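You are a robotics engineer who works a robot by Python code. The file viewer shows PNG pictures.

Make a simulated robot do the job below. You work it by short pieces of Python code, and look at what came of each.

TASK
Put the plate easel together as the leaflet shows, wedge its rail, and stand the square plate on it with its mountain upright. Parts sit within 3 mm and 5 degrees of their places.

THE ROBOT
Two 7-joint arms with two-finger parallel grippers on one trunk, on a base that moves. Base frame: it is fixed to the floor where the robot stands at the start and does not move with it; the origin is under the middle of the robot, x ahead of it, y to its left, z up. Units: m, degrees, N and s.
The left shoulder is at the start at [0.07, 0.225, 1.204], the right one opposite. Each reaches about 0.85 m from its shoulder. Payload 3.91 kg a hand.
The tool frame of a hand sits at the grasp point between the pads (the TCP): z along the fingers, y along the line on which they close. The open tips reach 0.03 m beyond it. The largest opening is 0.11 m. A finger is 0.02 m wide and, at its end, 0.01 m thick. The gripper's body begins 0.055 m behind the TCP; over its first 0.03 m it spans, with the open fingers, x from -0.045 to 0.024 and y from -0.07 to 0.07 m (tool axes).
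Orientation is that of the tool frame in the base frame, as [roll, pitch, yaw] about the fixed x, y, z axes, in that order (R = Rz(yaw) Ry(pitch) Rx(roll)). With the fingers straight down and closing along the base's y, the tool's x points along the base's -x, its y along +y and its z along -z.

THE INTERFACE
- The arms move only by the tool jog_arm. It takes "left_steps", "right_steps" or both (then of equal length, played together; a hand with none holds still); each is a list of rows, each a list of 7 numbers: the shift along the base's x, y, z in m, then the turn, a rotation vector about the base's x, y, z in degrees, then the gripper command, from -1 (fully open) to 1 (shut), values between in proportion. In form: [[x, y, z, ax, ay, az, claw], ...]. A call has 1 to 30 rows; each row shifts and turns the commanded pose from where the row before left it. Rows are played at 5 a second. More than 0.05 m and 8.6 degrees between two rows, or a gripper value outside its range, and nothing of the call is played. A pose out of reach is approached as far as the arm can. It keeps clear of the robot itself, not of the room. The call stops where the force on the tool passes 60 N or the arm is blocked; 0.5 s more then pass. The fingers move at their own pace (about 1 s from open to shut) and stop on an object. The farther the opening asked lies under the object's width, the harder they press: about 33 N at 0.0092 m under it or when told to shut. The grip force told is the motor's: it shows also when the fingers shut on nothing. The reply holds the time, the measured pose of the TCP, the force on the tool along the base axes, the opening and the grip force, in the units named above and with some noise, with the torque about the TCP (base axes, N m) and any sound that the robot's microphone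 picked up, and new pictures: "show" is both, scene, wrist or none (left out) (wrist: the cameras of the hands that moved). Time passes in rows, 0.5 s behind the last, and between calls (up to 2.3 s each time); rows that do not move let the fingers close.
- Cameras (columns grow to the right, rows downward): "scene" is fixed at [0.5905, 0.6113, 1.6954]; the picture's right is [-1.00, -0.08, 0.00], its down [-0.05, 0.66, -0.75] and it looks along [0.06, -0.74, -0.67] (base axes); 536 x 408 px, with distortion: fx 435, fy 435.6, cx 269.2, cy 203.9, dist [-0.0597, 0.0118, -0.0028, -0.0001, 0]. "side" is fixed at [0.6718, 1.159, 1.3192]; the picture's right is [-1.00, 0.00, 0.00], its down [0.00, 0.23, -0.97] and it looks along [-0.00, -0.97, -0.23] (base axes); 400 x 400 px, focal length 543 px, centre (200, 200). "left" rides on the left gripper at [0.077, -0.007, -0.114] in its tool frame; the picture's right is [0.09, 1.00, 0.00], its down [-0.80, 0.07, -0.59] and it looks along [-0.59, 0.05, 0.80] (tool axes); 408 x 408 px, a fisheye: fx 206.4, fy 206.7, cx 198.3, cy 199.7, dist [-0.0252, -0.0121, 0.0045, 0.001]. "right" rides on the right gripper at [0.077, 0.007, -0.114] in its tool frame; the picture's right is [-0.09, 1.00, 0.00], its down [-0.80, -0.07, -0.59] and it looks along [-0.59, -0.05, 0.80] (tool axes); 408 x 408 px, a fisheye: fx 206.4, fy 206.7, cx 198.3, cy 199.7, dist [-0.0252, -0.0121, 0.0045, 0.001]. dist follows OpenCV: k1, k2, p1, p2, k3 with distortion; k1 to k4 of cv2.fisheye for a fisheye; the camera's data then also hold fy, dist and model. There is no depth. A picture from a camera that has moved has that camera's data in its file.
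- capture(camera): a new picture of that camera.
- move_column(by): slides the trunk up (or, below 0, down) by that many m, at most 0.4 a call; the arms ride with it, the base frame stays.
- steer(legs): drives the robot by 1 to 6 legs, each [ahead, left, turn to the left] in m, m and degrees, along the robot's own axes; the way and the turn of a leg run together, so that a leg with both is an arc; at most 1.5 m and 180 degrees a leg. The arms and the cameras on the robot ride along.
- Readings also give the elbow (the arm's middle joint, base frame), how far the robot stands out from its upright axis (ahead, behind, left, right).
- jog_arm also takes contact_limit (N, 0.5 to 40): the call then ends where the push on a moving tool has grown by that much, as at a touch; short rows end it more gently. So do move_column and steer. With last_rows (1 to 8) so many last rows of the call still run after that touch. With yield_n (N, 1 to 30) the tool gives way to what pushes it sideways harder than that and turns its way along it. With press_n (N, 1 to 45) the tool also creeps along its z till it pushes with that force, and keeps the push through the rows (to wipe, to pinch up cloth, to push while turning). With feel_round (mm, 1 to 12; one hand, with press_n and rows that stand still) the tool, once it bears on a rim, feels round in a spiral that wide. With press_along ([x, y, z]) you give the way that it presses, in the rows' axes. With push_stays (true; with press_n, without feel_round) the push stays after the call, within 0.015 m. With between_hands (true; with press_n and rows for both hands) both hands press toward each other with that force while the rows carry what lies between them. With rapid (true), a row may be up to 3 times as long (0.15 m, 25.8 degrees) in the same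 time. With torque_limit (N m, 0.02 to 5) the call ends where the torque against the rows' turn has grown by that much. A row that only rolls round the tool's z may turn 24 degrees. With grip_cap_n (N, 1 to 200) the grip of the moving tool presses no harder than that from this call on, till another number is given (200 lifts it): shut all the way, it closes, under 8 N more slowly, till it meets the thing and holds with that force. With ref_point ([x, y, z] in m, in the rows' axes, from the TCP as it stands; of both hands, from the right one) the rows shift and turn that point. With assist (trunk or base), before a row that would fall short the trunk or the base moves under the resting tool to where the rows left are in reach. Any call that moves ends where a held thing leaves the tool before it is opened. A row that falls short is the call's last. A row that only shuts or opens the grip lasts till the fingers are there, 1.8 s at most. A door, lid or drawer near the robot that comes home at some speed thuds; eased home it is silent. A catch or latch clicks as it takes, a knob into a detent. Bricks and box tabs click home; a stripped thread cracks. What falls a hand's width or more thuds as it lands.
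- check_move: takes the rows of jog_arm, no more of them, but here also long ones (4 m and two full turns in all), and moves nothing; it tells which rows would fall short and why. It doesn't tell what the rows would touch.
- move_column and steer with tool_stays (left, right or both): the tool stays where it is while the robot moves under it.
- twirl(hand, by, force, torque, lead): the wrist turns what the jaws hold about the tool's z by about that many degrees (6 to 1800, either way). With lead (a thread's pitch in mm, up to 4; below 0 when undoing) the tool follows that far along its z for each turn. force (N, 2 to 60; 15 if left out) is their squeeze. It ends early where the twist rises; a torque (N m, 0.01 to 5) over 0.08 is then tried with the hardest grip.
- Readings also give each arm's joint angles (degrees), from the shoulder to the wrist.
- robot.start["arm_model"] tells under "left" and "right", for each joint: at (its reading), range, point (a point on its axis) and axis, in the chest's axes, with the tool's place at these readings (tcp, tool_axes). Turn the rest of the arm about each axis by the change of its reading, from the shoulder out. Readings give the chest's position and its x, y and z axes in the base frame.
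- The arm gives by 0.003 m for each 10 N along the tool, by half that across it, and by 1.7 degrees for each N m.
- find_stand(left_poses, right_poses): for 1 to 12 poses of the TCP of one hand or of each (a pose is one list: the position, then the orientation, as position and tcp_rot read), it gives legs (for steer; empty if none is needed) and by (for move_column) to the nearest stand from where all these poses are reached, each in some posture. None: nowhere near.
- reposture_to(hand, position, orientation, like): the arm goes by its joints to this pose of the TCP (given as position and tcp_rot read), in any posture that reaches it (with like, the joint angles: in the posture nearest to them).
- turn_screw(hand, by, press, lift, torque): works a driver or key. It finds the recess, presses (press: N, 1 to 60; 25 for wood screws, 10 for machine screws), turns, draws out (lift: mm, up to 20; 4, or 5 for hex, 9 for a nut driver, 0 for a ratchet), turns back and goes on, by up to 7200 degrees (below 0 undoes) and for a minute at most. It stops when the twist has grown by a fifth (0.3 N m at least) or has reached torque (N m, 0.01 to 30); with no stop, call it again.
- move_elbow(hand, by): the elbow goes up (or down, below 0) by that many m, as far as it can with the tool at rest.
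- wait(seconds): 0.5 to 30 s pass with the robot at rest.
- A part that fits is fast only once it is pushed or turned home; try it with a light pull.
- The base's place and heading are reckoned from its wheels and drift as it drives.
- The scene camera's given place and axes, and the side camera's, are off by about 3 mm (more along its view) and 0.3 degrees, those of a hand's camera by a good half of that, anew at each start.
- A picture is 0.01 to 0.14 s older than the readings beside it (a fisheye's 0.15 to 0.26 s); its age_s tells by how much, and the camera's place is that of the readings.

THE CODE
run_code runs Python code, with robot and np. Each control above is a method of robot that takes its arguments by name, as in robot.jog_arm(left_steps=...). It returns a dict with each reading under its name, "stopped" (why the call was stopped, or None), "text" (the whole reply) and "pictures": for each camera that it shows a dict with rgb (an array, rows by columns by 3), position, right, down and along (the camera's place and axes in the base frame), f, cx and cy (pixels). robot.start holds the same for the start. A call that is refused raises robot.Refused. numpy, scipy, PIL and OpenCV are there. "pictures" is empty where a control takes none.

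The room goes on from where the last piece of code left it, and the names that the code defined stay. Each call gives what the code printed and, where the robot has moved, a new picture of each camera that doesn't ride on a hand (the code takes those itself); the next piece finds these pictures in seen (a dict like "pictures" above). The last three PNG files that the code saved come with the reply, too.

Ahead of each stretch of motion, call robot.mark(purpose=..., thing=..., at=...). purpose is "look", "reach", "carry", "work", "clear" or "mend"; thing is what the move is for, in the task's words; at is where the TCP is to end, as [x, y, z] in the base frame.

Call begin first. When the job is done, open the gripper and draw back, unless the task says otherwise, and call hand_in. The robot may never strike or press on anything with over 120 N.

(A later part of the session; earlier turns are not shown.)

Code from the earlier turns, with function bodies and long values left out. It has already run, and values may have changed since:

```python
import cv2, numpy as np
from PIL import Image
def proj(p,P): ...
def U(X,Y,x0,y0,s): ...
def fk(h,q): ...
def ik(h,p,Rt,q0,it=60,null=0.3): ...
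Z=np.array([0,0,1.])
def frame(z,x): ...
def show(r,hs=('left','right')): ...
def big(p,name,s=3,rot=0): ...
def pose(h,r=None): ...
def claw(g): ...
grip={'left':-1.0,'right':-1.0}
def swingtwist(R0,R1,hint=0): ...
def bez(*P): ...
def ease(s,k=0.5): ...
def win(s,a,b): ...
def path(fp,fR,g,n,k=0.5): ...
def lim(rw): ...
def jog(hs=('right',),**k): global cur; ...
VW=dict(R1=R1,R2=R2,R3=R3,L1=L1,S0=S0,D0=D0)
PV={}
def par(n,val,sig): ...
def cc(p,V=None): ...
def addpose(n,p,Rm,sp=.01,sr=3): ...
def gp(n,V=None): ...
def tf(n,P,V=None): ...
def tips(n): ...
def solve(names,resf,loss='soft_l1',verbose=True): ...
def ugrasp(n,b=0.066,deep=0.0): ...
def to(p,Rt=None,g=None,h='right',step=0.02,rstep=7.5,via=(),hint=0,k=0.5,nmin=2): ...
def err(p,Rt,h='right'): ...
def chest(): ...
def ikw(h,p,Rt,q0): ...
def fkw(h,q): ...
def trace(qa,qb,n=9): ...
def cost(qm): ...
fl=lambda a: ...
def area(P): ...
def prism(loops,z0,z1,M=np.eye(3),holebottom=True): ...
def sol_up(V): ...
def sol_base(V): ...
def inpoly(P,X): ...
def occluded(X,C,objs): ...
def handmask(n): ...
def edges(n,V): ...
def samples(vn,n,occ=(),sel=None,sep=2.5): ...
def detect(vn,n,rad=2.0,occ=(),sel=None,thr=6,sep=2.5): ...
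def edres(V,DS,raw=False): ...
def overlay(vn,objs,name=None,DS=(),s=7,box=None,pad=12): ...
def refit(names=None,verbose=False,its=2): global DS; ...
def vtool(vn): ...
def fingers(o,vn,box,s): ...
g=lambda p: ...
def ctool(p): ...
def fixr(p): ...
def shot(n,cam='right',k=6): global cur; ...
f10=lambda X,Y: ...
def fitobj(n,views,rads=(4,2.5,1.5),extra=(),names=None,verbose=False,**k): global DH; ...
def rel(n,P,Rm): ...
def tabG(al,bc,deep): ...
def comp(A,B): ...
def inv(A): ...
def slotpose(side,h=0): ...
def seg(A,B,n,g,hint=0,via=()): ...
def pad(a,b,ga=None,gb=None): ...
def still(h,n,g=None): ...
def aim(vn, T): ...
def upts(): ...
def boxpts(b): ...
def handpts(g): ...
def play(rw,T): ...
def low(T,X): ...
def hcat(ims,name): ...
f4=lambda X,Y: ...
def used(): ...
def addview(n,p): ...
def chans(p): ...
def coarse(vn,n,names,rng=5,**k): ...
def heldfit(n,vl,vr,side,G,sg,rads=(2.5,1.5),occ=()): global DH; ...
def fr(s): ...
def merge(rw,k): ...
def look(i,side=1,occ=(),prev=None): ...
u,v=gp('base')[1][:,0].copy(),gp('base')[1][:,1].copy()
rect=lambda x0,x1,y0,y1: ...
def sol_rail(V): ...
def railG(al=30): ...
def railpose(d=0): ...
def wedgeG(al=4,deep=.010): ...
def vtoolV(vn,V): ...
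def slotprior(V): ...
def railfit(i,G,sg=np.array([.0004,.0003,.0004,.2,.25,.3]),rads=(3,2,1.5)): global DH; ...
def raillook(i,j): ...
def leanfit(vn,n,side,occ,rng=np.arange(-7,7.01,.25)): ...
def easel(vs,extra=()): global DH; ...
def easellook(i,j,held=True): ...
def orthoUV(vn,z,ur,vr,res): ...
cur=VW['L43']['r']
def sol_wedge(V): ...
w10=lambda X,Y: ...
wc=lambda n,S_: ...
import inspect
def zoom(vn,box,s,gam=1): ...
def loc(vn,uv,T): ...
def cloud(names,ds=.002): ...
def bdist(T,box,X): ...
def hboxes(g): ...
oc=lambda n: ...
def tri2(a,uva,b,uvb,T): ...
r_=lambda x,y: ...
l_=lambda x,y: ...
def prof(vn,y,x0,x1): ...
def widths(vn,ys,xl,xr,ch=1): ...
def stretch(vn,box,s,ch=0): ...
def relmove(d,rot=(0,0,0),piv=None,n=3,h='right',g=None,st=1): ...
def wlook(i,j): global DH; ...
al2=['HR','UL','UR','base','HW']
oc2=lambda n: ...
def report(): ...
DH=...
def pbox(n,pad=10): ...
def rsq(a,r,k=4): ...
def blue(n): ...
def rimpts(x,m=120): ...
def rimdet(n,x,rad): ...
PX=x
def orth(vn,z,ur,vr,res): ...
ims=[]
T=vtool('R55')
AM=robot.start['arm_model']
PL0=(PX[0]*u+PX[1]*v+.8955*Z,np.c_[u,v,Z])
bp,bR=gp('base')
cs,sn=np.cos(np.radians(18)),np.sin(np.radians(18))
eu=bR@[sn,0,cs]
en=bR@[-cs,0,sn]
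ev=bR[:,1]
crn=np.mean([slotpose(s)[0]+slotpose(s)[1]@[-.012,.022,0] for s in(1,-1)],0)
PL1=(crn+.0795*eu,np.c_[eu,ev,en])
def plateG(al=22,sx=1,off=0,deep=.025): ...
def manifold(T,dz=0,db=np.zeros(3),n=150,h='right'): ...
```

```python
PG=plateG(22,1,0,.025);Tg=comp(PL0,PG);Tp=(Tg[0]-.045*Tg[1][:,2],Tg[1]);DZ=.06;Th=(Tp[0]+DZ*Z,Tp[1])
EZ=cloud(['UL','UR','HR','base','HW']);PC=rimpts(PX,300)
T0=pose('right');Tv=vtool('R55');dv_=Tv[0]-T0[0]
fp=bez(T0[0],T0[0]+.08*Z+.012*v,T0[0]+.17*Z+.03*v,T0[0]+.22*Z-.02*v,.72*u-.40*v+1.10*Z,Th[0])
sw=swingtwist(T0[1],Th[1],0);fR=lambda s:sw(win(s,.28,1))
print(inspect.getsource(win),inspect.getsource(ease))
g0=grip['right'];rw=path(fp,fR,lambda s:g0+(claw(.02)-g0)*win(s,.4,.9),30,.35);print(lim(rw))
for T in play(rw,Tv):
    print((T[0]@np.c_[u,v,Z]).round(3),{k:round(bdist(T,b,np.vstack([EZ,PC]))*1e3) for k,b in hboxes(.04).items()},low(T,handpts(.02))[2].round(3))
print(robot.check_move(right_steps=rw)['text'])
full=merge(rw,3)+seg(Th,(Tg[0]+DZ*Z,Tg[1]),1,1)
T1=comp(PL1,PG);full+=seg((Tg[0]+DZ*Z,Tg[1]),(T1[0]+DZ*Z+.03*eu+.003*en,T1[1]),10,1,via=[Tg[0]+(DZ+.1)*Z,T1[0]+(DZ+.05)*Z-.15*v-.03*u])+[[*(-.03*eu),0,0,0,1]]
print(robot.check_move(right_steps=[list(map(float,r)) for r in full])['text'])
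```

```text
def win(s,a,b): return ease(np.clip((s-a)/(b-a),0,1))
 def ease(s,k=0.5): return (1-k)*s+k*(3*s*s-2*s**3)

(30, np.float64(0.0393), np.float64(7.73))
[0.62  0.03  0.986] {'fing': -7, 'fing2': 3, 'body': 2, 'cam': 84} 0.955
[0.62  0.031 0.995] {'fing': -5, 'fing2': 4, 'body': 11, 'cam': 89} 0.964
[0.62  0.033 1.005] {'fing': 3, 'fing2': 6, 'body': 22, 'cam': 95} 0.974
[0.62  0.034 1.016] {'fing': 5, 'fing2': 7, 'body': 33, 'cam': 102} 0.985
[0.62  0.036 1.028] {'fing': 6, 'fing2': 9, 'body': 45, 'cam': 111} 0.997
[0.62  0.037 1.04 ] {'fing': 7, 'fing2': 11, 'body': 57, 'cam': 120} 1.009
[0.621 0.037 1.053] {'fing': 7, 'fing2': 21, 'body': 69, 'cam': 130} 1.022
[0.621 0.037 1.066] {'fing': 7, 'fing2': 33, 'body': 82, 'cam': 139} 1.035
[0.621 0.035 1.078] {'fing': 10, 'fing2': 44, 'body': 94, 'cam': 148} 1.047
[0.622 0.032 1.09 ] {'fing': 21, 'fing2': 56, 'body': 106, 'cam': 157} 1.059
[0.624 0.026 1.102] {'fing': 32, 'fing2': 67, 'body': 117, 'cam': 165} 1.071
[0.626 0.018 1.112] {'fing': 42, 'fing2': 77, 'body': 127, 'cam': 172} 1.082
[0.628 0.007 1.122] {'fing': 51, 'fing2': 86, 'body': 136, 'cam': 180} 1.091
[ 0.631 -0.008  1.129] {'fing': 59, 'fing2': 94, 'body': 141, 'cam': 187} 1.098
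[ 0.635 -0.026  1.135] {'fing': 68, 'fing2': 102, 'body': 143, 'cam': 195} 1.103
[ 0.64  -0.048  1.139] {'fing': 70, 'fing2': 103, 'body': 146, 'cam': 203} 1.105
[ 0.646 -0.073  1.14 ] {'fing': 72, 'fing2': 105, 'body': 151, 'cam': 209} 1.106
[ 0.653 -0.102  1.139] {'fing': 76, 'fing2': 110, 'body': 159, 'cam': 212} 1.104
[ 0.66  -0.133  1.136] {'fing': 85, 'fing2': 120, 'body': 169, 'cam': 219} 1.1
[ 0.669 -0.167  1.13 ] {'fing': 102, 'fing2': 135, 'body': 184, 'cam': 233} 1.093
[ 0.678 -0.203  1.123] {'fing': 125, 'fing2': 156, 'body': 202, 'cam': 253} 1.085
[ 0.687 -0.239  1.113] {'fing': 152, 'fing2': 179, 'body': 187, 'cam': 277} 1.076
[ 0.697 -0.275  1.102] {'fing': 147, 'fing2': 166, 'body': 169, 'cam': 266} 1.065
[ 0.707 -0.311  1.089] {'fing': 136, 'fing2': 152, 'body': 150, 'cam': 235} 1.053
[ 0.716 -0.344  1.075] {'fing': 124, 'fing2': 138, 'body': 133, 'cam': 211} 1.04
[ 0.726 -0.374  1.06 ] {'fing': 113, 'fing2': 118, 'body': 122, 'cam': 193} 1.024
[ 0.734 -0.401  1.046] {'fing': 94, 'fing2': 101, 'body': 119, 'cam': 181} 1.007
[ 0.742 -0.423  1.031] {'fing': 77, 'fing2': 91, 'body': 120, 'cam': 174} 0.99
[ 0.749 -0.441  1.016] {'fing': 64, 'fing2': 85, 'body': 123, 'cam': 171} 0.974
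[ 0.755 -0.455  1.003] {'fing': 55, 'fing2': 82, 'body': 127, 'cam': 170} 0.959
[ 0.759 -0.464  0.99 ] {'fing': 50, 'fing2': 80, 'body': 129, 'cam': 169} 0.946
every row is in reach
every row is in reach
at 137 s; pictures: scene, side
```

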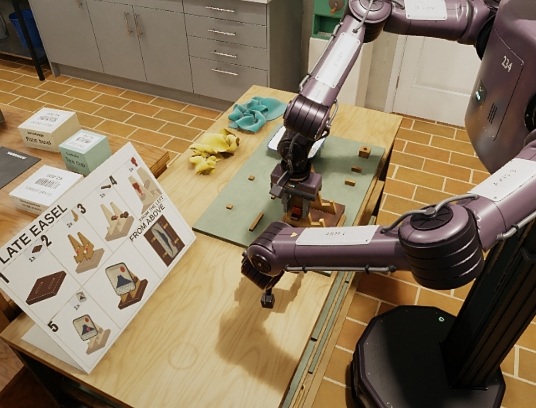

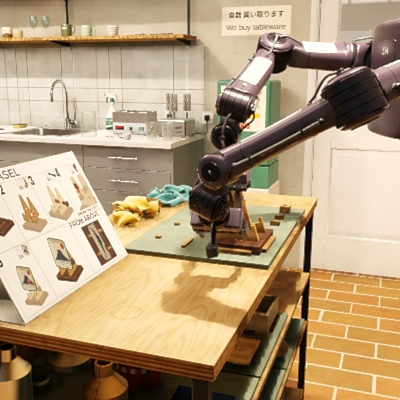

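```python
rw1=rw[:11];rw2=rw[11:]
robot.mark(purpose='clear',thing='the wedge',at=list(map(float,play(rw1,T0)[-1][0])))
jog(right_steps=rw1)
if cur['stopped'] is None:
    shot('R56');shot('L56','left')
    robot.mark(purpose='reach',thing='the square plate',at=list(map(float,Tg[0])))
    jog(right_steps=rw2+[[0]*6+[rw2[-1][6]]],hs=('right','left'))
    shot('R57');big(VW['R56'],'a.png',3);big(VW['R57'],'b.png',3)
```

```text
t 140.7 stopped None
right [0.5941, -0.1954, 1.1095] [179.4, 2.0, 64.6] F [0.0, 0.1, 0.6] T [-0.02, 0.0, -0.01] gap 0.0398 0.1 q [112.2, 6.2, -116.5, 83.7, -70.7, 24.2, -78.6]
["right joints allow a turn about the tool's z of: [250.0, -110.0]"]
t 145.8 stopped None
right [0.5581, -0.6931, 0.9891] [-111.9, 0.0, -19.8] F [-0.9, -0.5, 0.1] T [0.04, 0.0, 0.01] gap 0.0201 0.1 q [55.6, 68.1, -99.0, 42.1, -10.1, 87.2, -48.4]
left [0.611, -0.065, 0.9581] [-179.8, 54.9, 76.5] F [0.0, 0.9, 0.2] T [0.02, 0.02, 0.03] gap 0.0939 0.0 q [74.1, 37.8, -106.9, 65.5, -39.8, 51.1, 25.6]
["right joints allow a turn about the tool's z of: [210.0, -150.0]"]
at 146 s; pictures: scene, side, a.png, b.png
```

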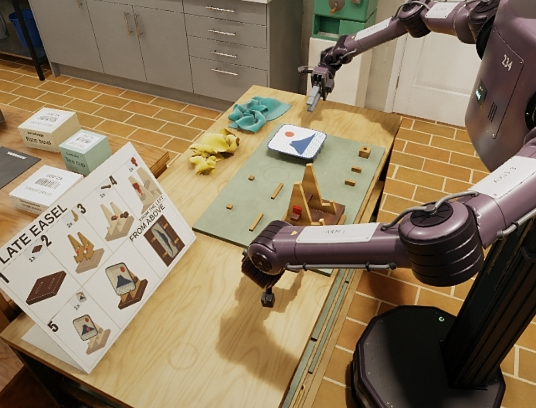

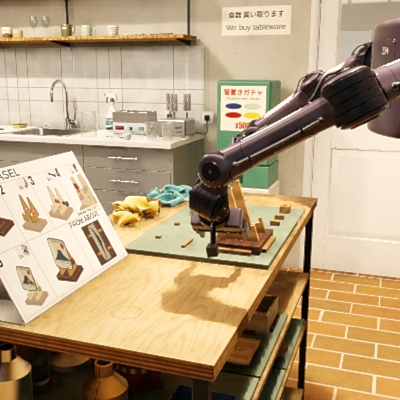

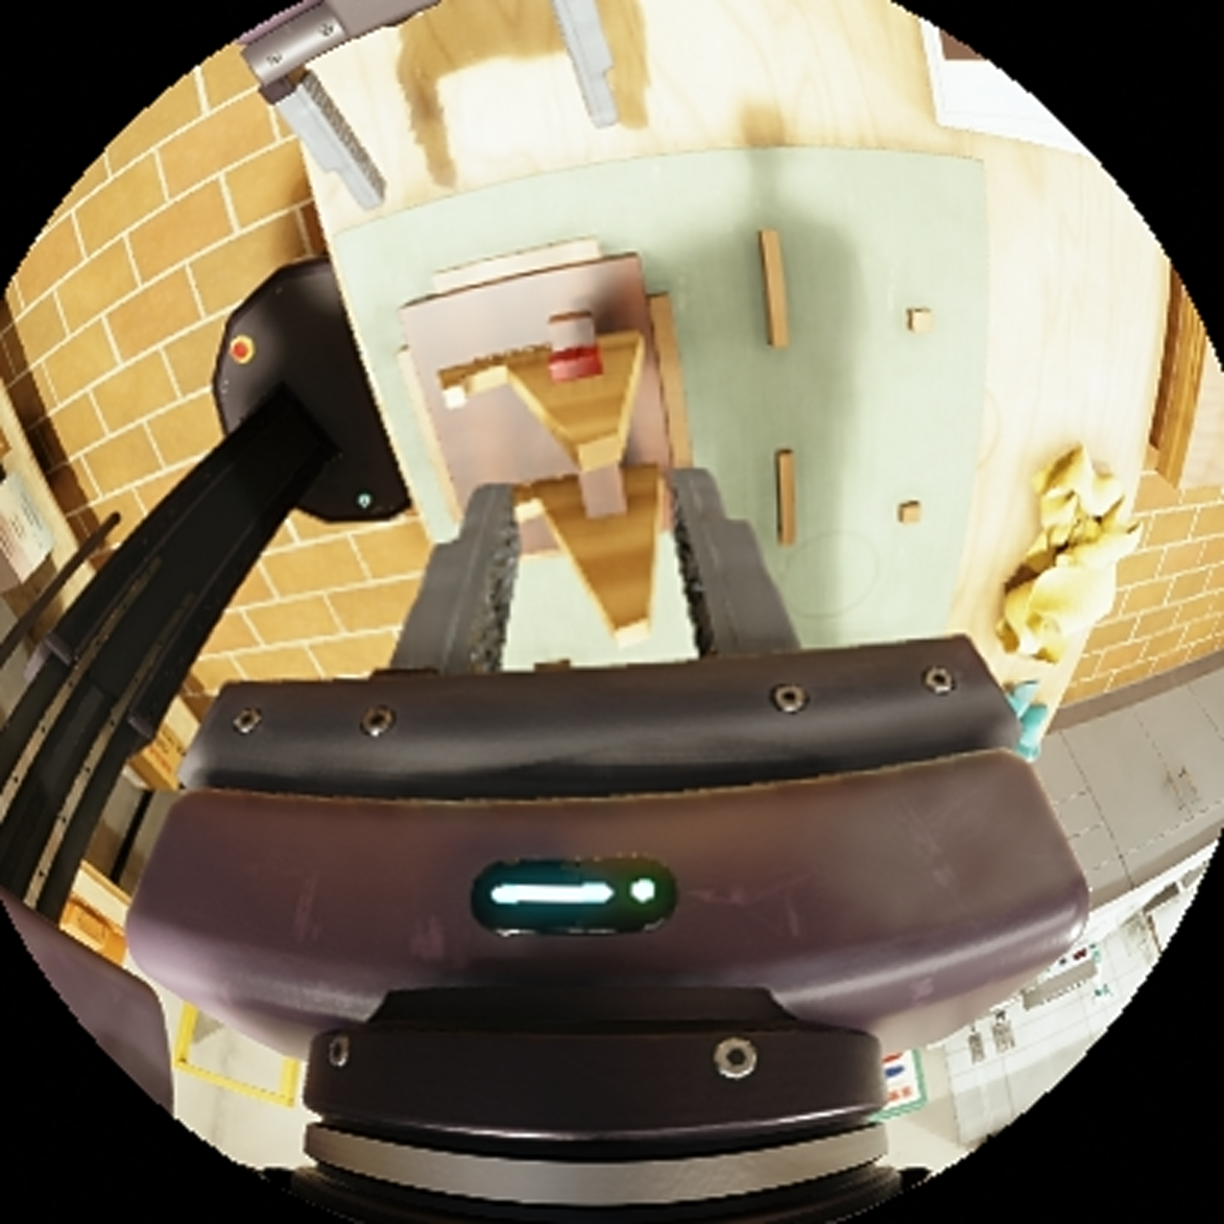

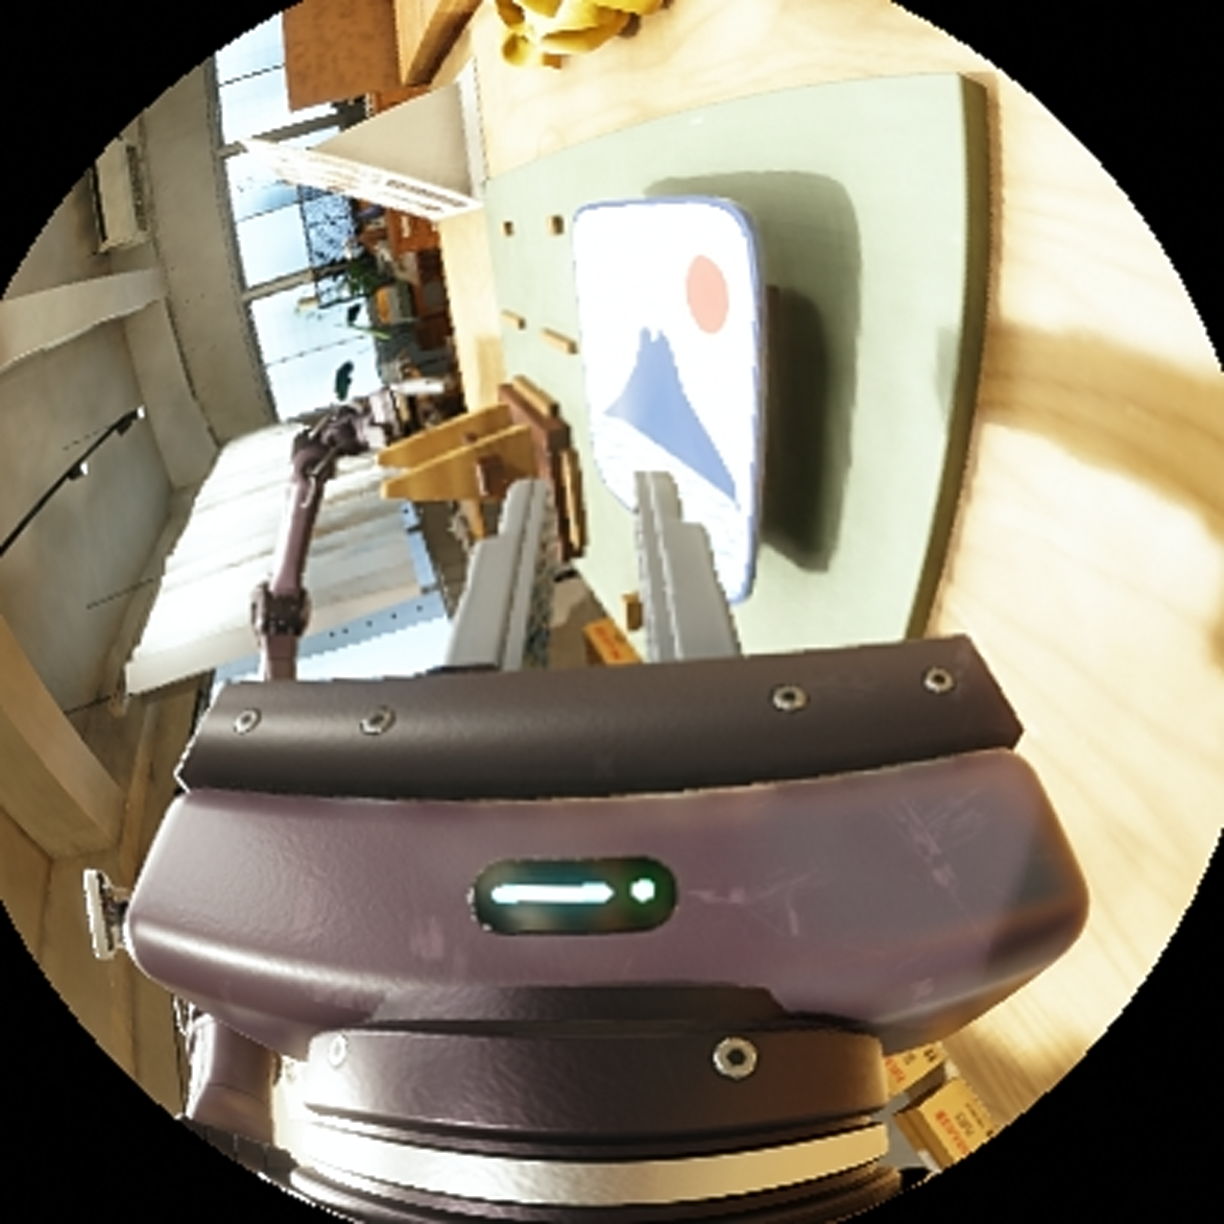

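```python
cur=robot.move_column(by=-DZ,tool_stays='left');show(cur)
shot('R58');shot('L58','left');big(VW['R58'],'a.png',3,rot=-1)
PV['v_L56']=PV['v_L55'].copy()
print(coarse('R56','base',['v_R56'],sel=[0,1,2,3],occ=['UR','UL','HR']),coarse('L56','base',['v_L56'],sel=[0,1,2,3],occ=['UR','UL','HR'],rng=3))
easel(['R56','L56']);overlay('R56',al2,'b.png',DH)
```

```text
t 147.4 stopped None
left [0.6116, -0.065, 0.958] [-179.8, 54.9, 76.5] F [0.0, 0.5, 0.3] T [0.02, 0.01, 0.01] gap 0.0939 0.1 q [79.5, 42.8, -103.6, 73.9, -45.0, 49.4, 28.3]
right [0.558, -0.6927, 0.9295] [-111.9, 0.2, -19.6] F [0.8, 1.0, -0.4] T [-0.04, -0.02, 0.0] gap 0.0201 0.0 q [55.8, 67.9, -99.1, 41.9, -11.2, 87.3, -49.3]
[-1.  -2.5] [0. 0.]
leans 2.5 4.5
UL off [ 0.5505  0.4881 -0.5773] rot [ 4.0214 -1.74    0.0428] at hole [0.457 0.369 3.367]
UR off [ 0.1205 -0.2037 -0.3013] rot [ 1.6876 -0.4018  0.5367] at hole [-0.3074  0.0157  1.2084]
rail off [-0.5088  0.2437  1.9374] [ 0.2807 -0.0591  0.5546]
b.png (120, 71, 235, 221) 7
at 147 s; pictures: scene, side, a.png, b.png
```

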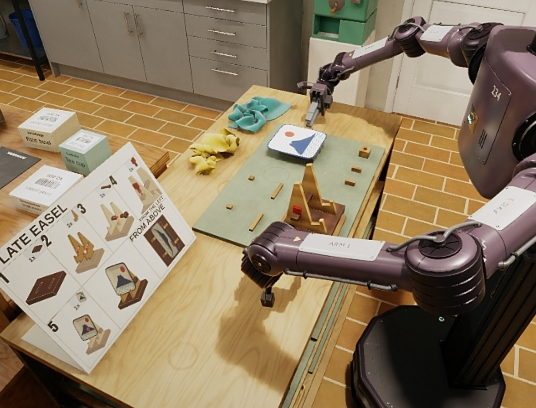

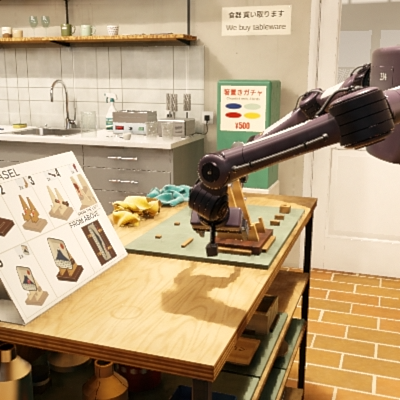

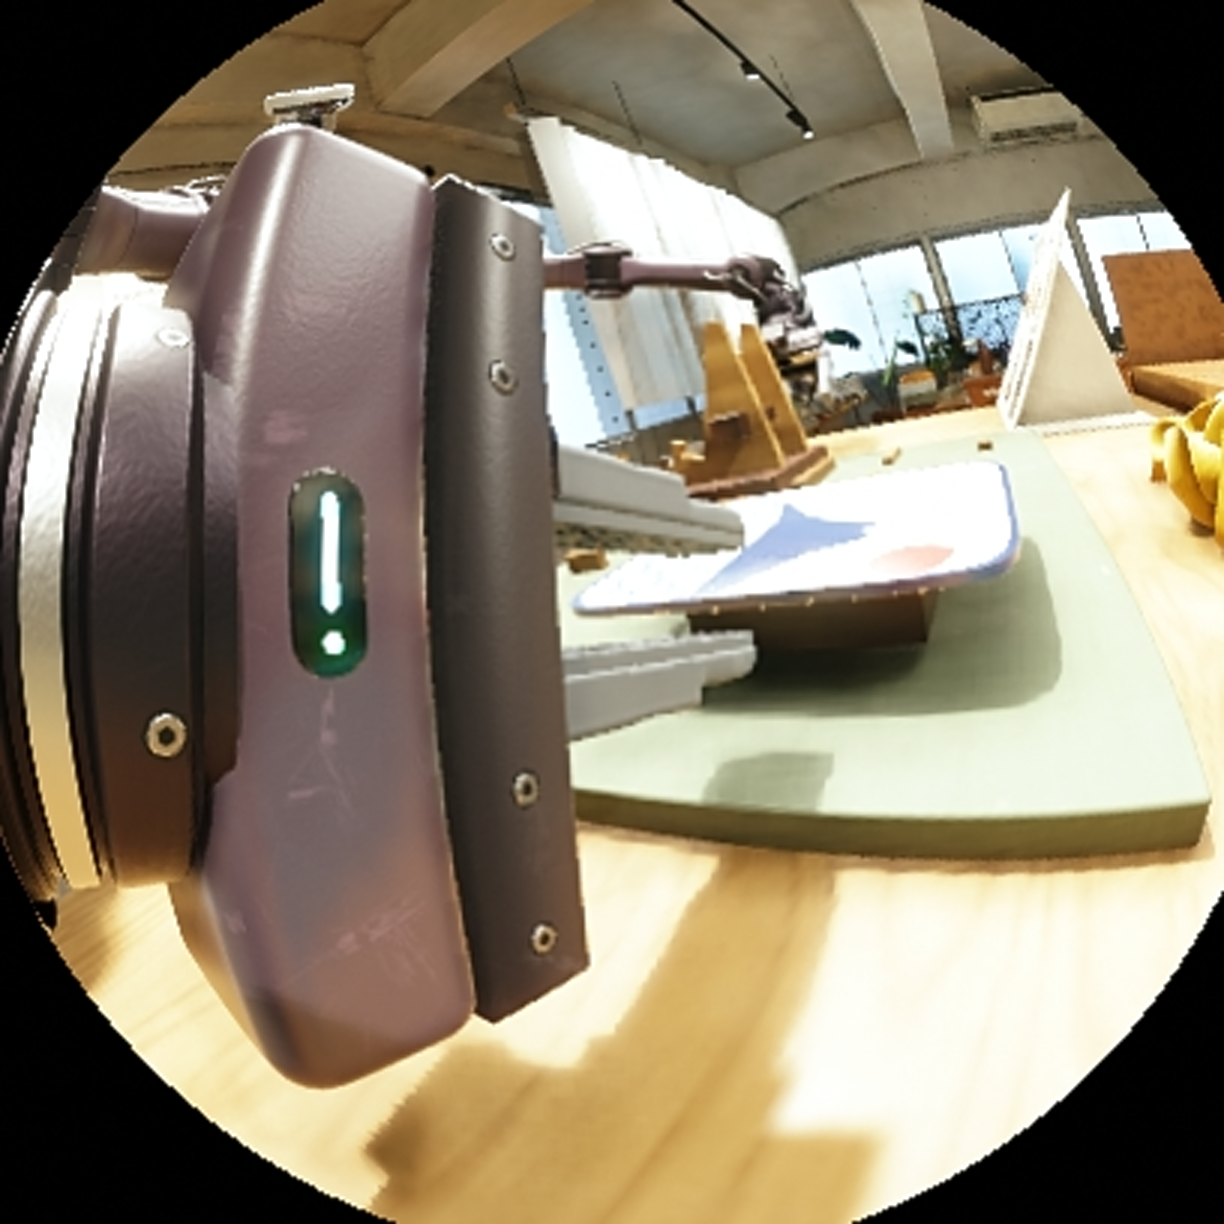

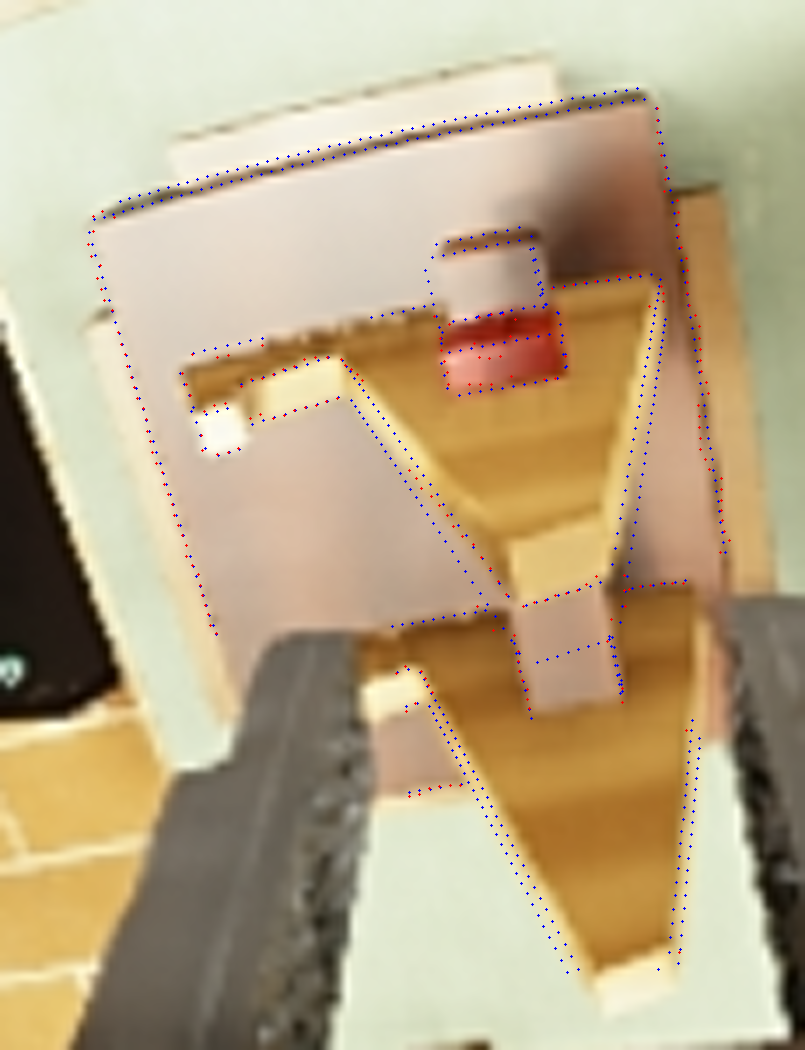

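```python
shot('S58','scene');shot('D58','side')
for n,s in(('UL',1),('UR',-1)): addpose(n,*slotpose(s),.0007,[1.5,1.5,.5])
N=(slotpose(-1)[0]+slotpose(-1)[1]@[*PV['ush'][17:19],.005],gp('base')[1]@np.c_[[0,1,0],[-1,0,0],[0,0,1]]);addpose('HR',*N,.0015,.5)
par('v_R56',np.zeros(6),np.r_[[.004]*3,[.8]*3]);PV['v_L58']=PV['v_L55'].copy();coarse('L58','base',['v_L58'],sel=[0,1,2,3],occ=['UR','UL','HR'],rng=3)
b_=lambda x,y:U(x,y,120,71,7);t=.00485;bd=PV['bd']
obs=[('base',[-bd[0],bd[1],0],b_(88,222)),('base',[bd[0],bd[1],0],b_(652,100)),('UL',[.0268,.1405,-t],b_(508,543)),('UL',[.0402,.136,-t],b_(602,515)),('UL',[.0268,.1405,t],b_(520,608)),('UL',[-.012,.022,-t],b_(338,357)),('UL',[.0593,0,-t],b_(655,275)),('UL',[-.0518,.0066,-t],b_(182,375)),('UR',[.0268,.1405,-t],b_(595,977)),('UR',[.0402,.136,-t],b_(668,948)),('UR',[.0268,.1405,t],b_(606,1020)),('UR',[-.012,.022,-t],b_(415,667)),('UR',[.0593,0,-t],b_(698,584))]
solve(['v_R56','UL','UR'],lambda V:np.concatenate([(proj(cc('R56',V),tf(n,P,V))[0]-q)/.5 for n,P,q in obs]),verbose=False);report()
vs=['R56','S58','R57','R58','L58']
for w in ('R57','R58'): print(coarse(w,'UR',['v_'+w],occ=['HR','base'],rng=3))
for rad in (1.6,1.2):
    DH=[detect(w,n,rad=rad,occ=oc2(n),sel=[0,1,2,3] if n=='base' else None) for w in vs for n in al2 if not(n=='HW' and w in('R57','R58'))]
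    RD=[rimdet(n,PX,3) for n in('R57','R58')];RP=rimpts(PX)
    solve(['v_'+w for w in vs if w[0]!='S']+['UL','UR','HR','HW'],lambda V:np.r_[edres(V,DH),np.concatenate([((proj(cc(n,V),RP[I])-q)*nr).sum(1)/1. for n,I,q,nr in RD])],verbose=False)
report();print([(w,PV['v_'+w]) for w in vs if w[0]!='S'])
hcat([overlay('R56',al2,None,DH,s=6),overlay('S58',al2,None,DH,s=10,pad=3)],'a.png')
o=zoom('R58',(150,60,235,225),9)
for q in proj(cc('R58'),rimpts(PX,200)): cv2.circle(o,tuple(((q-[150,60]+.5)*9).astype(int)),1,(255,0,0),-1)
Image.fromarray(np.rot90(o,-1)).save('b.png')
print('tool in plate',comp(inv(PL0),vtool('R58')), 'tgt in tool',comp(inv(vtool('R58')),Tg)[0])
```

```text
UL off [0.2326 0.0105 0.4469] rot [-0.0739  0.0216 -0.3044]
UR off [-0.2385  0.1022  0.2858] rot [ 0.3381 -0.1384 -0.2557]
rail off [0. 0. 0.] [0. 0. 0.]
wedge off [ 0.8196 -0.3707  1.5381] [ 1.5947  0.675  -0.4325]
[-0.5  0.5]
[0. 1.]
UL off [ 0.2421  0.4622 -0.2094] rot [ 0.0573  0.0162 -0.0218]
UR off [-0.1082  0.3282 -0.3217] rot [0.0733 0.0572 0.4285]
rail off [-0.4337  0.1907  0.4812] [ 0.0334 -0.0327 -0.405 ]
wedge off [0.7445 0.2813 1.3922] [-0.055   1.0826 -0.0469]
[('R56', array([-0.0006,  0.0013,  0.0006, -0.0132, -0.1226,  0.1156])), ('R57', array([ 0.0002, -0.0004, -0.0006, -0.035 , -0.0432, -0.0577])), ('R58', array([-0.0011, -0.0006, -0.0005, -0.1461, -0.0233,  0.0071])), ('L58', array([-0.    ,  0.0007,  0.0004, -0.0236, -0.1485, -0.1598]))]
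tool in plate (array([ 0.0003, -0.1262,  0.0349]), array([[ 1.    , -0.0003,  0.0022],
       [-0.0022, -0.3745,  0.9272],
       [ 0.0005, -0.9272, -0.3745]])) tgt in tool [-0.0004  0.0016  0.046 ]
at 147 s; pictures: a.png, b.png
```

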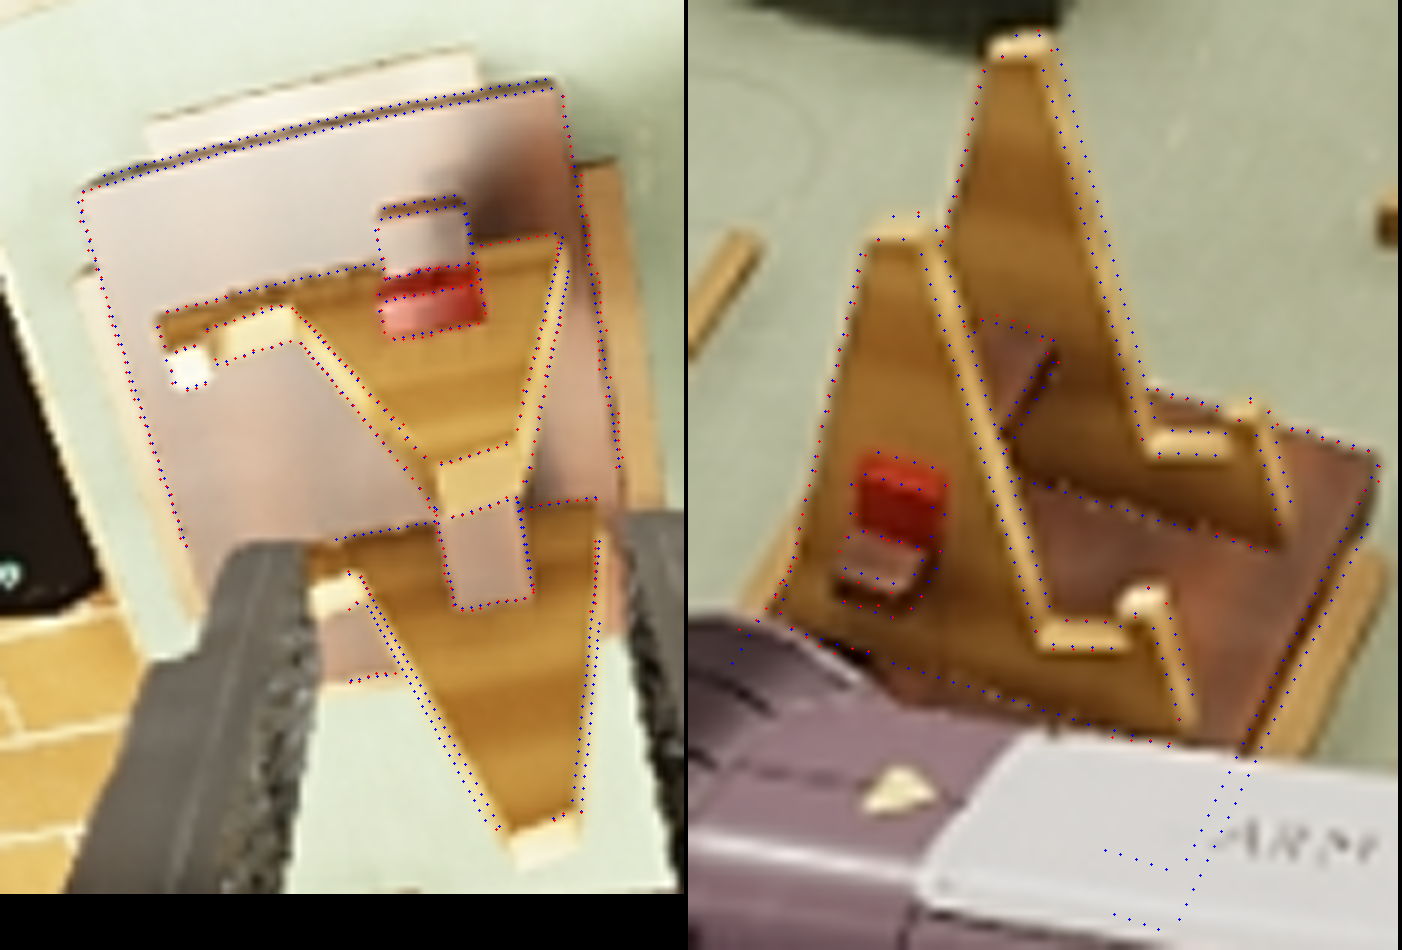

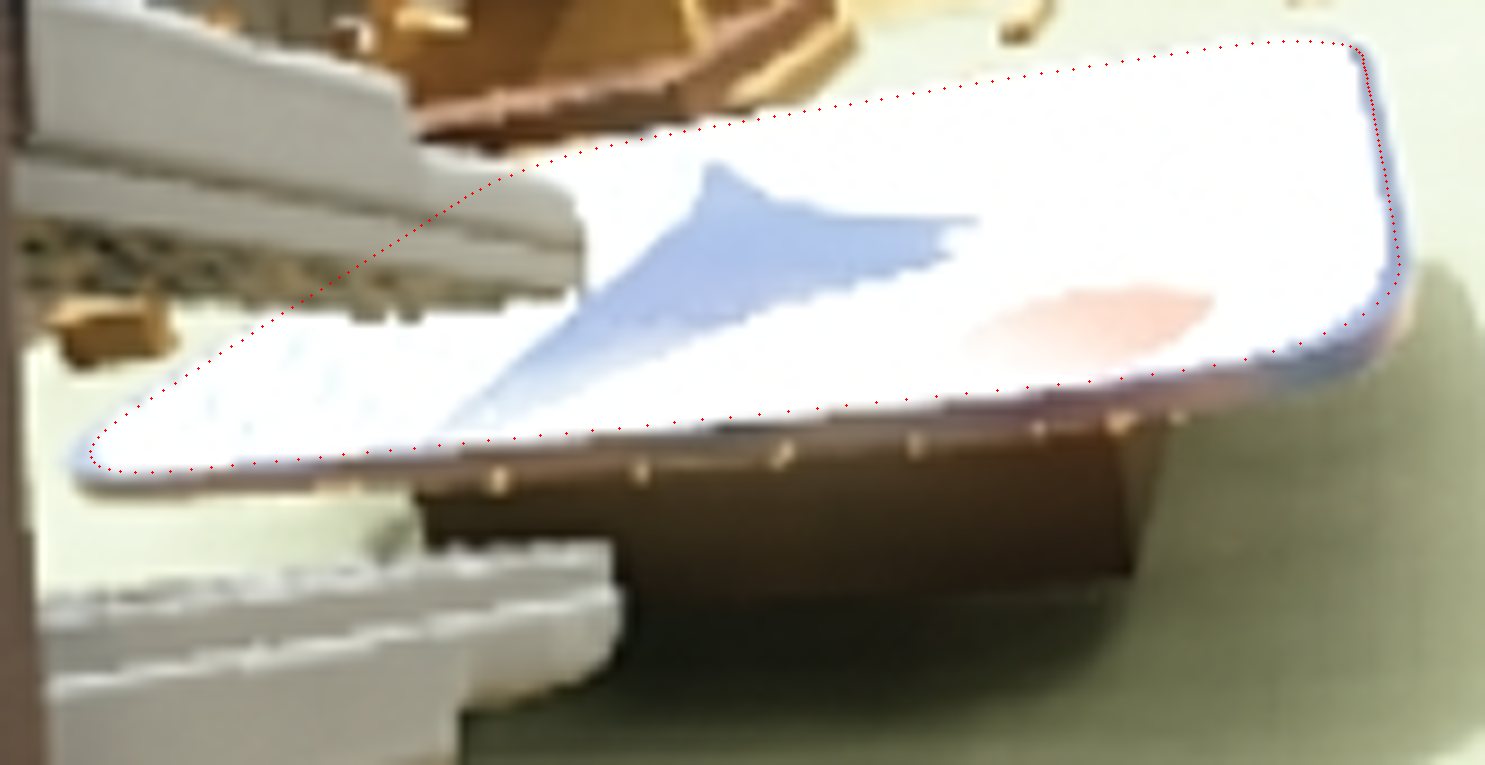

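```python
def q_(X,Y): return U(Y,165*9-1-X,150,60,9)
Tv=vtool('R58')
for nm,xy in dict(top=(700,424),bot=(700,468),top2=(1000,394),bot2=(1000,438),top3=(300,462),bot3=(300,494)).items():
    o,d=loc('R58',q_(*xy),PL0);X=o+d*(-.0795-o[1])/d[1];X2=o+d*(-.05-o[1])/d[1];print(nm,(X*1e3).round(1),(X2*1e3).round(1),'tool',(comp(inv(Tv),comp(PL0,(X,np.eye(3))))[0]*1e3).round(1))
for nm,xy in dict(blk=(1130,577),blk2=(800,603)).items():
    o,d=loc('R58',q_(*xy),PL0);print(nm,(1e3*(o+d*(-.02-o[2])/d[2])).round(1))
for nm,xy in dict(f1=(578,295),f2=(608,543),f3=(618,588)).items():
    o,d=loc('R58',q_(*xy),Tv);print(nm,(1e3*(o+d*(.029-o[2])/d[2])).round(1))
for nm,xy,z in [('mat top',(900,820),.8755),('mat bot',(900,856),.863)]:
    o,d=loc('R58',U(xy[1],1223-xy[0],0,0,3),(np.zeros(3),np.c_[u,v,Z]));print(nm,(o+d*(z-o[2])/d[2]).round(4))
print('low',low(Tg,handpts(.02))@np.c_[u,v,Z],low(Tg,handpts(.02)[:8])@np.c_[u,v,Z])
```

```text
top [ 10.6 -79.5  15.7] [ -1.9 -50.    5.2] tool [10.1  0.3 50.5]
bot [  9.5 -79.5  11.3] [ -3.1 -50.   -0.1] tool [ 9.1  4.4 52.1]
top2 [ 40.1 -79.5  15.7] [ 33.2 -50.    5.3] tool [39.7  0.3 50.5]
bot2 [ 39.4 -79.5  11.6] [ 32.4 -50.    0.3] tool [39.   4.1 52.1]
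top3 [-35.3 -79.5  15.8] [-56.6 -50.    5.3] tool [-35.8   0.3  50.4]
bot3 [-36.6 -79.5  12.1] [-58.  -50.    0.9] tool [-37.    3.7  51.7]
blk [ 43.8 -43.7 -20. ]
blk2 [  3.8 -45.2 -20. ]
f1 [  8.6 -10.7  29. ]
f2 [ 9.6 10.5 29. ]
f3 [10.2 14.3 29. ]
mat top [ 0.8094 -0.4704  0.8755]
mat bot [ 0.8086 -0.4691  0.863 ]
low [ 0.714  -0.4993  0.8674] [ 0.749  -0.4018  0.8819]
at 147 s; pictures: none, as the robot has not moved
```

```python
PG=plateG(21.5,1,0,.027);PG=(PG[0]-[0,0,.0003],PG[1]);Tg=comp(PL0,PG);A=aim('R58',Tg)
rw=to(A[0],A[1],step=.006)+still('right',1);print(lim(rw),robot.check_move(right_steps=rw)['text'])
robot.mark(purpose='reach',thing='the square plate',at=list(map(float,A[0])))
jog(right_steps=rw,contact_limit=4)
shot('R59');PV['v_R59']=PV['v_R58'].copy()
for it in range(2):
    DH=[detect('R59',n,rad=1.6,occ=oc2(n),sel=[0,1,2,3] if n=='base' else None) for n in al2[:4]];RD=[rimdet('R59',PX,3)]
    solve(['v_R59'],lambda V:np.r_[edres(V,DH),np.concatenate([((proj(cc(n,V),RP[I])-q)*nr).sum(1)/1. for n,I,q,nr in RD])],verbose=False)
print('tgt in tool',comp(inv(vtool('R59')),Tg)[0])
o=zoom('R59',(130,30,250,225),7)
for q in proj(cc('R59'),rimpts(PX,200)): cv2.circle(o,tuple(((q-[130,30]+.5)*7).astype(int)),1,(255,0,0),-1)
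Image.fromarray(np.rot90(o,-1)).save('b.png')
```

```text
(11, np.float64(0.006), np.float64(0.06)) every row is in reach
t 150.0 stopped None
right [0.5725, -0.6522, 0.9087] [-111.9, 0.2, -19.6] F [-0.5, -0.7, -0.1] T [-0.01, -0.04, -0.01] gap 0.0201 0.1 q [53.2, 67.0, -95.6, 47.7, -11.4, 80.3, -49.4]
["right joints allow a turn about the tool's z of: [220.0, -180.0]"]
tgt in tool [ 0.0008 -0.0006  0.0007]
at 150 s; pictures: scene, side, b.png
```

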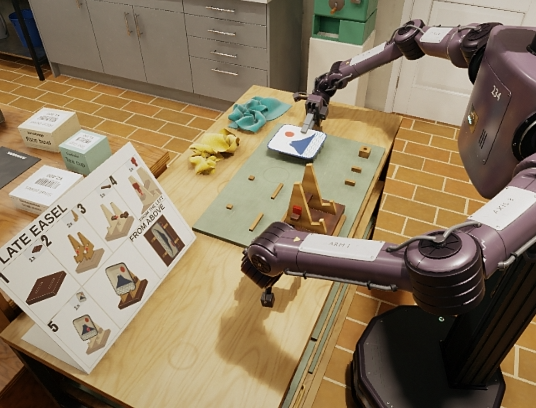

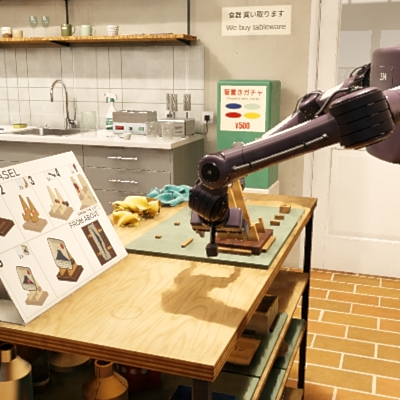

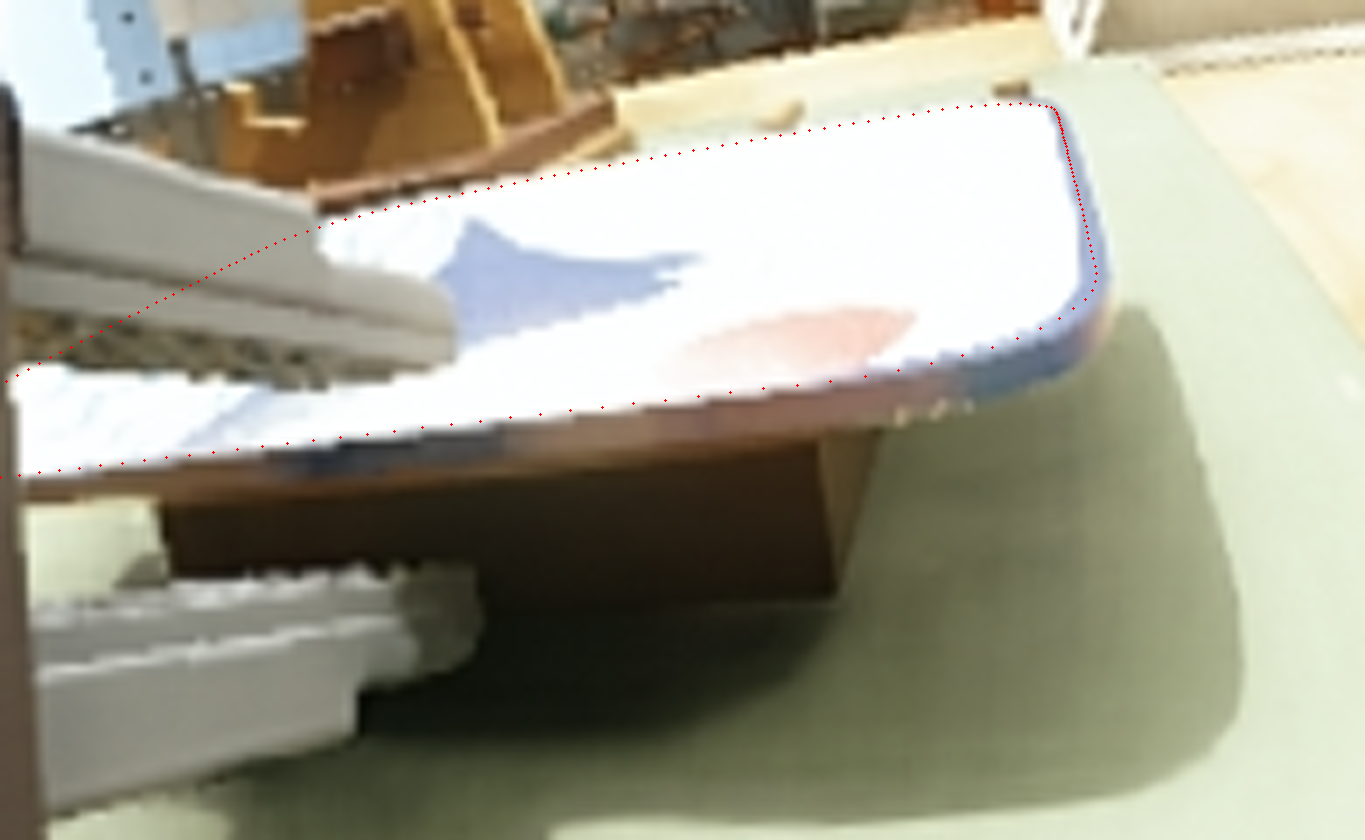

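```python
jog(right_steps=still('right',2,1))
shot('R60')
if .002<cur['right_finger_gap']<.012:
    T1=comp(PL1,PG);robot.mark(purpose='carry',thing='the square plate',at=list(map(float,T1[0])))
    jog(right_steps=to(pose('right')[0]+.015*Z,step=.005)+still('right',3))
    shot('R61')
    Image.fromarray(np.vstack([np.rot90(zoom(n,(130,30,250,225),6),-1) for n in('R60','R61')])).save('a.png')
```

```text
t 150.9 stopped None
right [0.5714, -0.6531, 0.9103] [-111.5, 0.1, -19.7] F [0.9, 1.3, 3.3] T [0.04, 0.01, -0.03] gap 0.0047 33.2 q [53.1, 66.8, -95.3, 47.2, -11.3, 80.8, -49.2]
["right joints allow a turn about the tool's z of: [220.0, -180.0]"]
t 152.4 stopped None
right [0.571, -0.6526, 0.9245] [-111.8, 0.0, -19.7] F [0.0, 0.1, -2.6] T [-0.23, 0.05, -0.02] gap 0.0047 33.0 q [56.0, 69.5, -97.1, 51.2, -12.2, 79.5, -49.0]
["right joints allow a turn about the tool's z of: [220.0, -190.0]"]
at 152 s; pictures: scene, side, a.png
```

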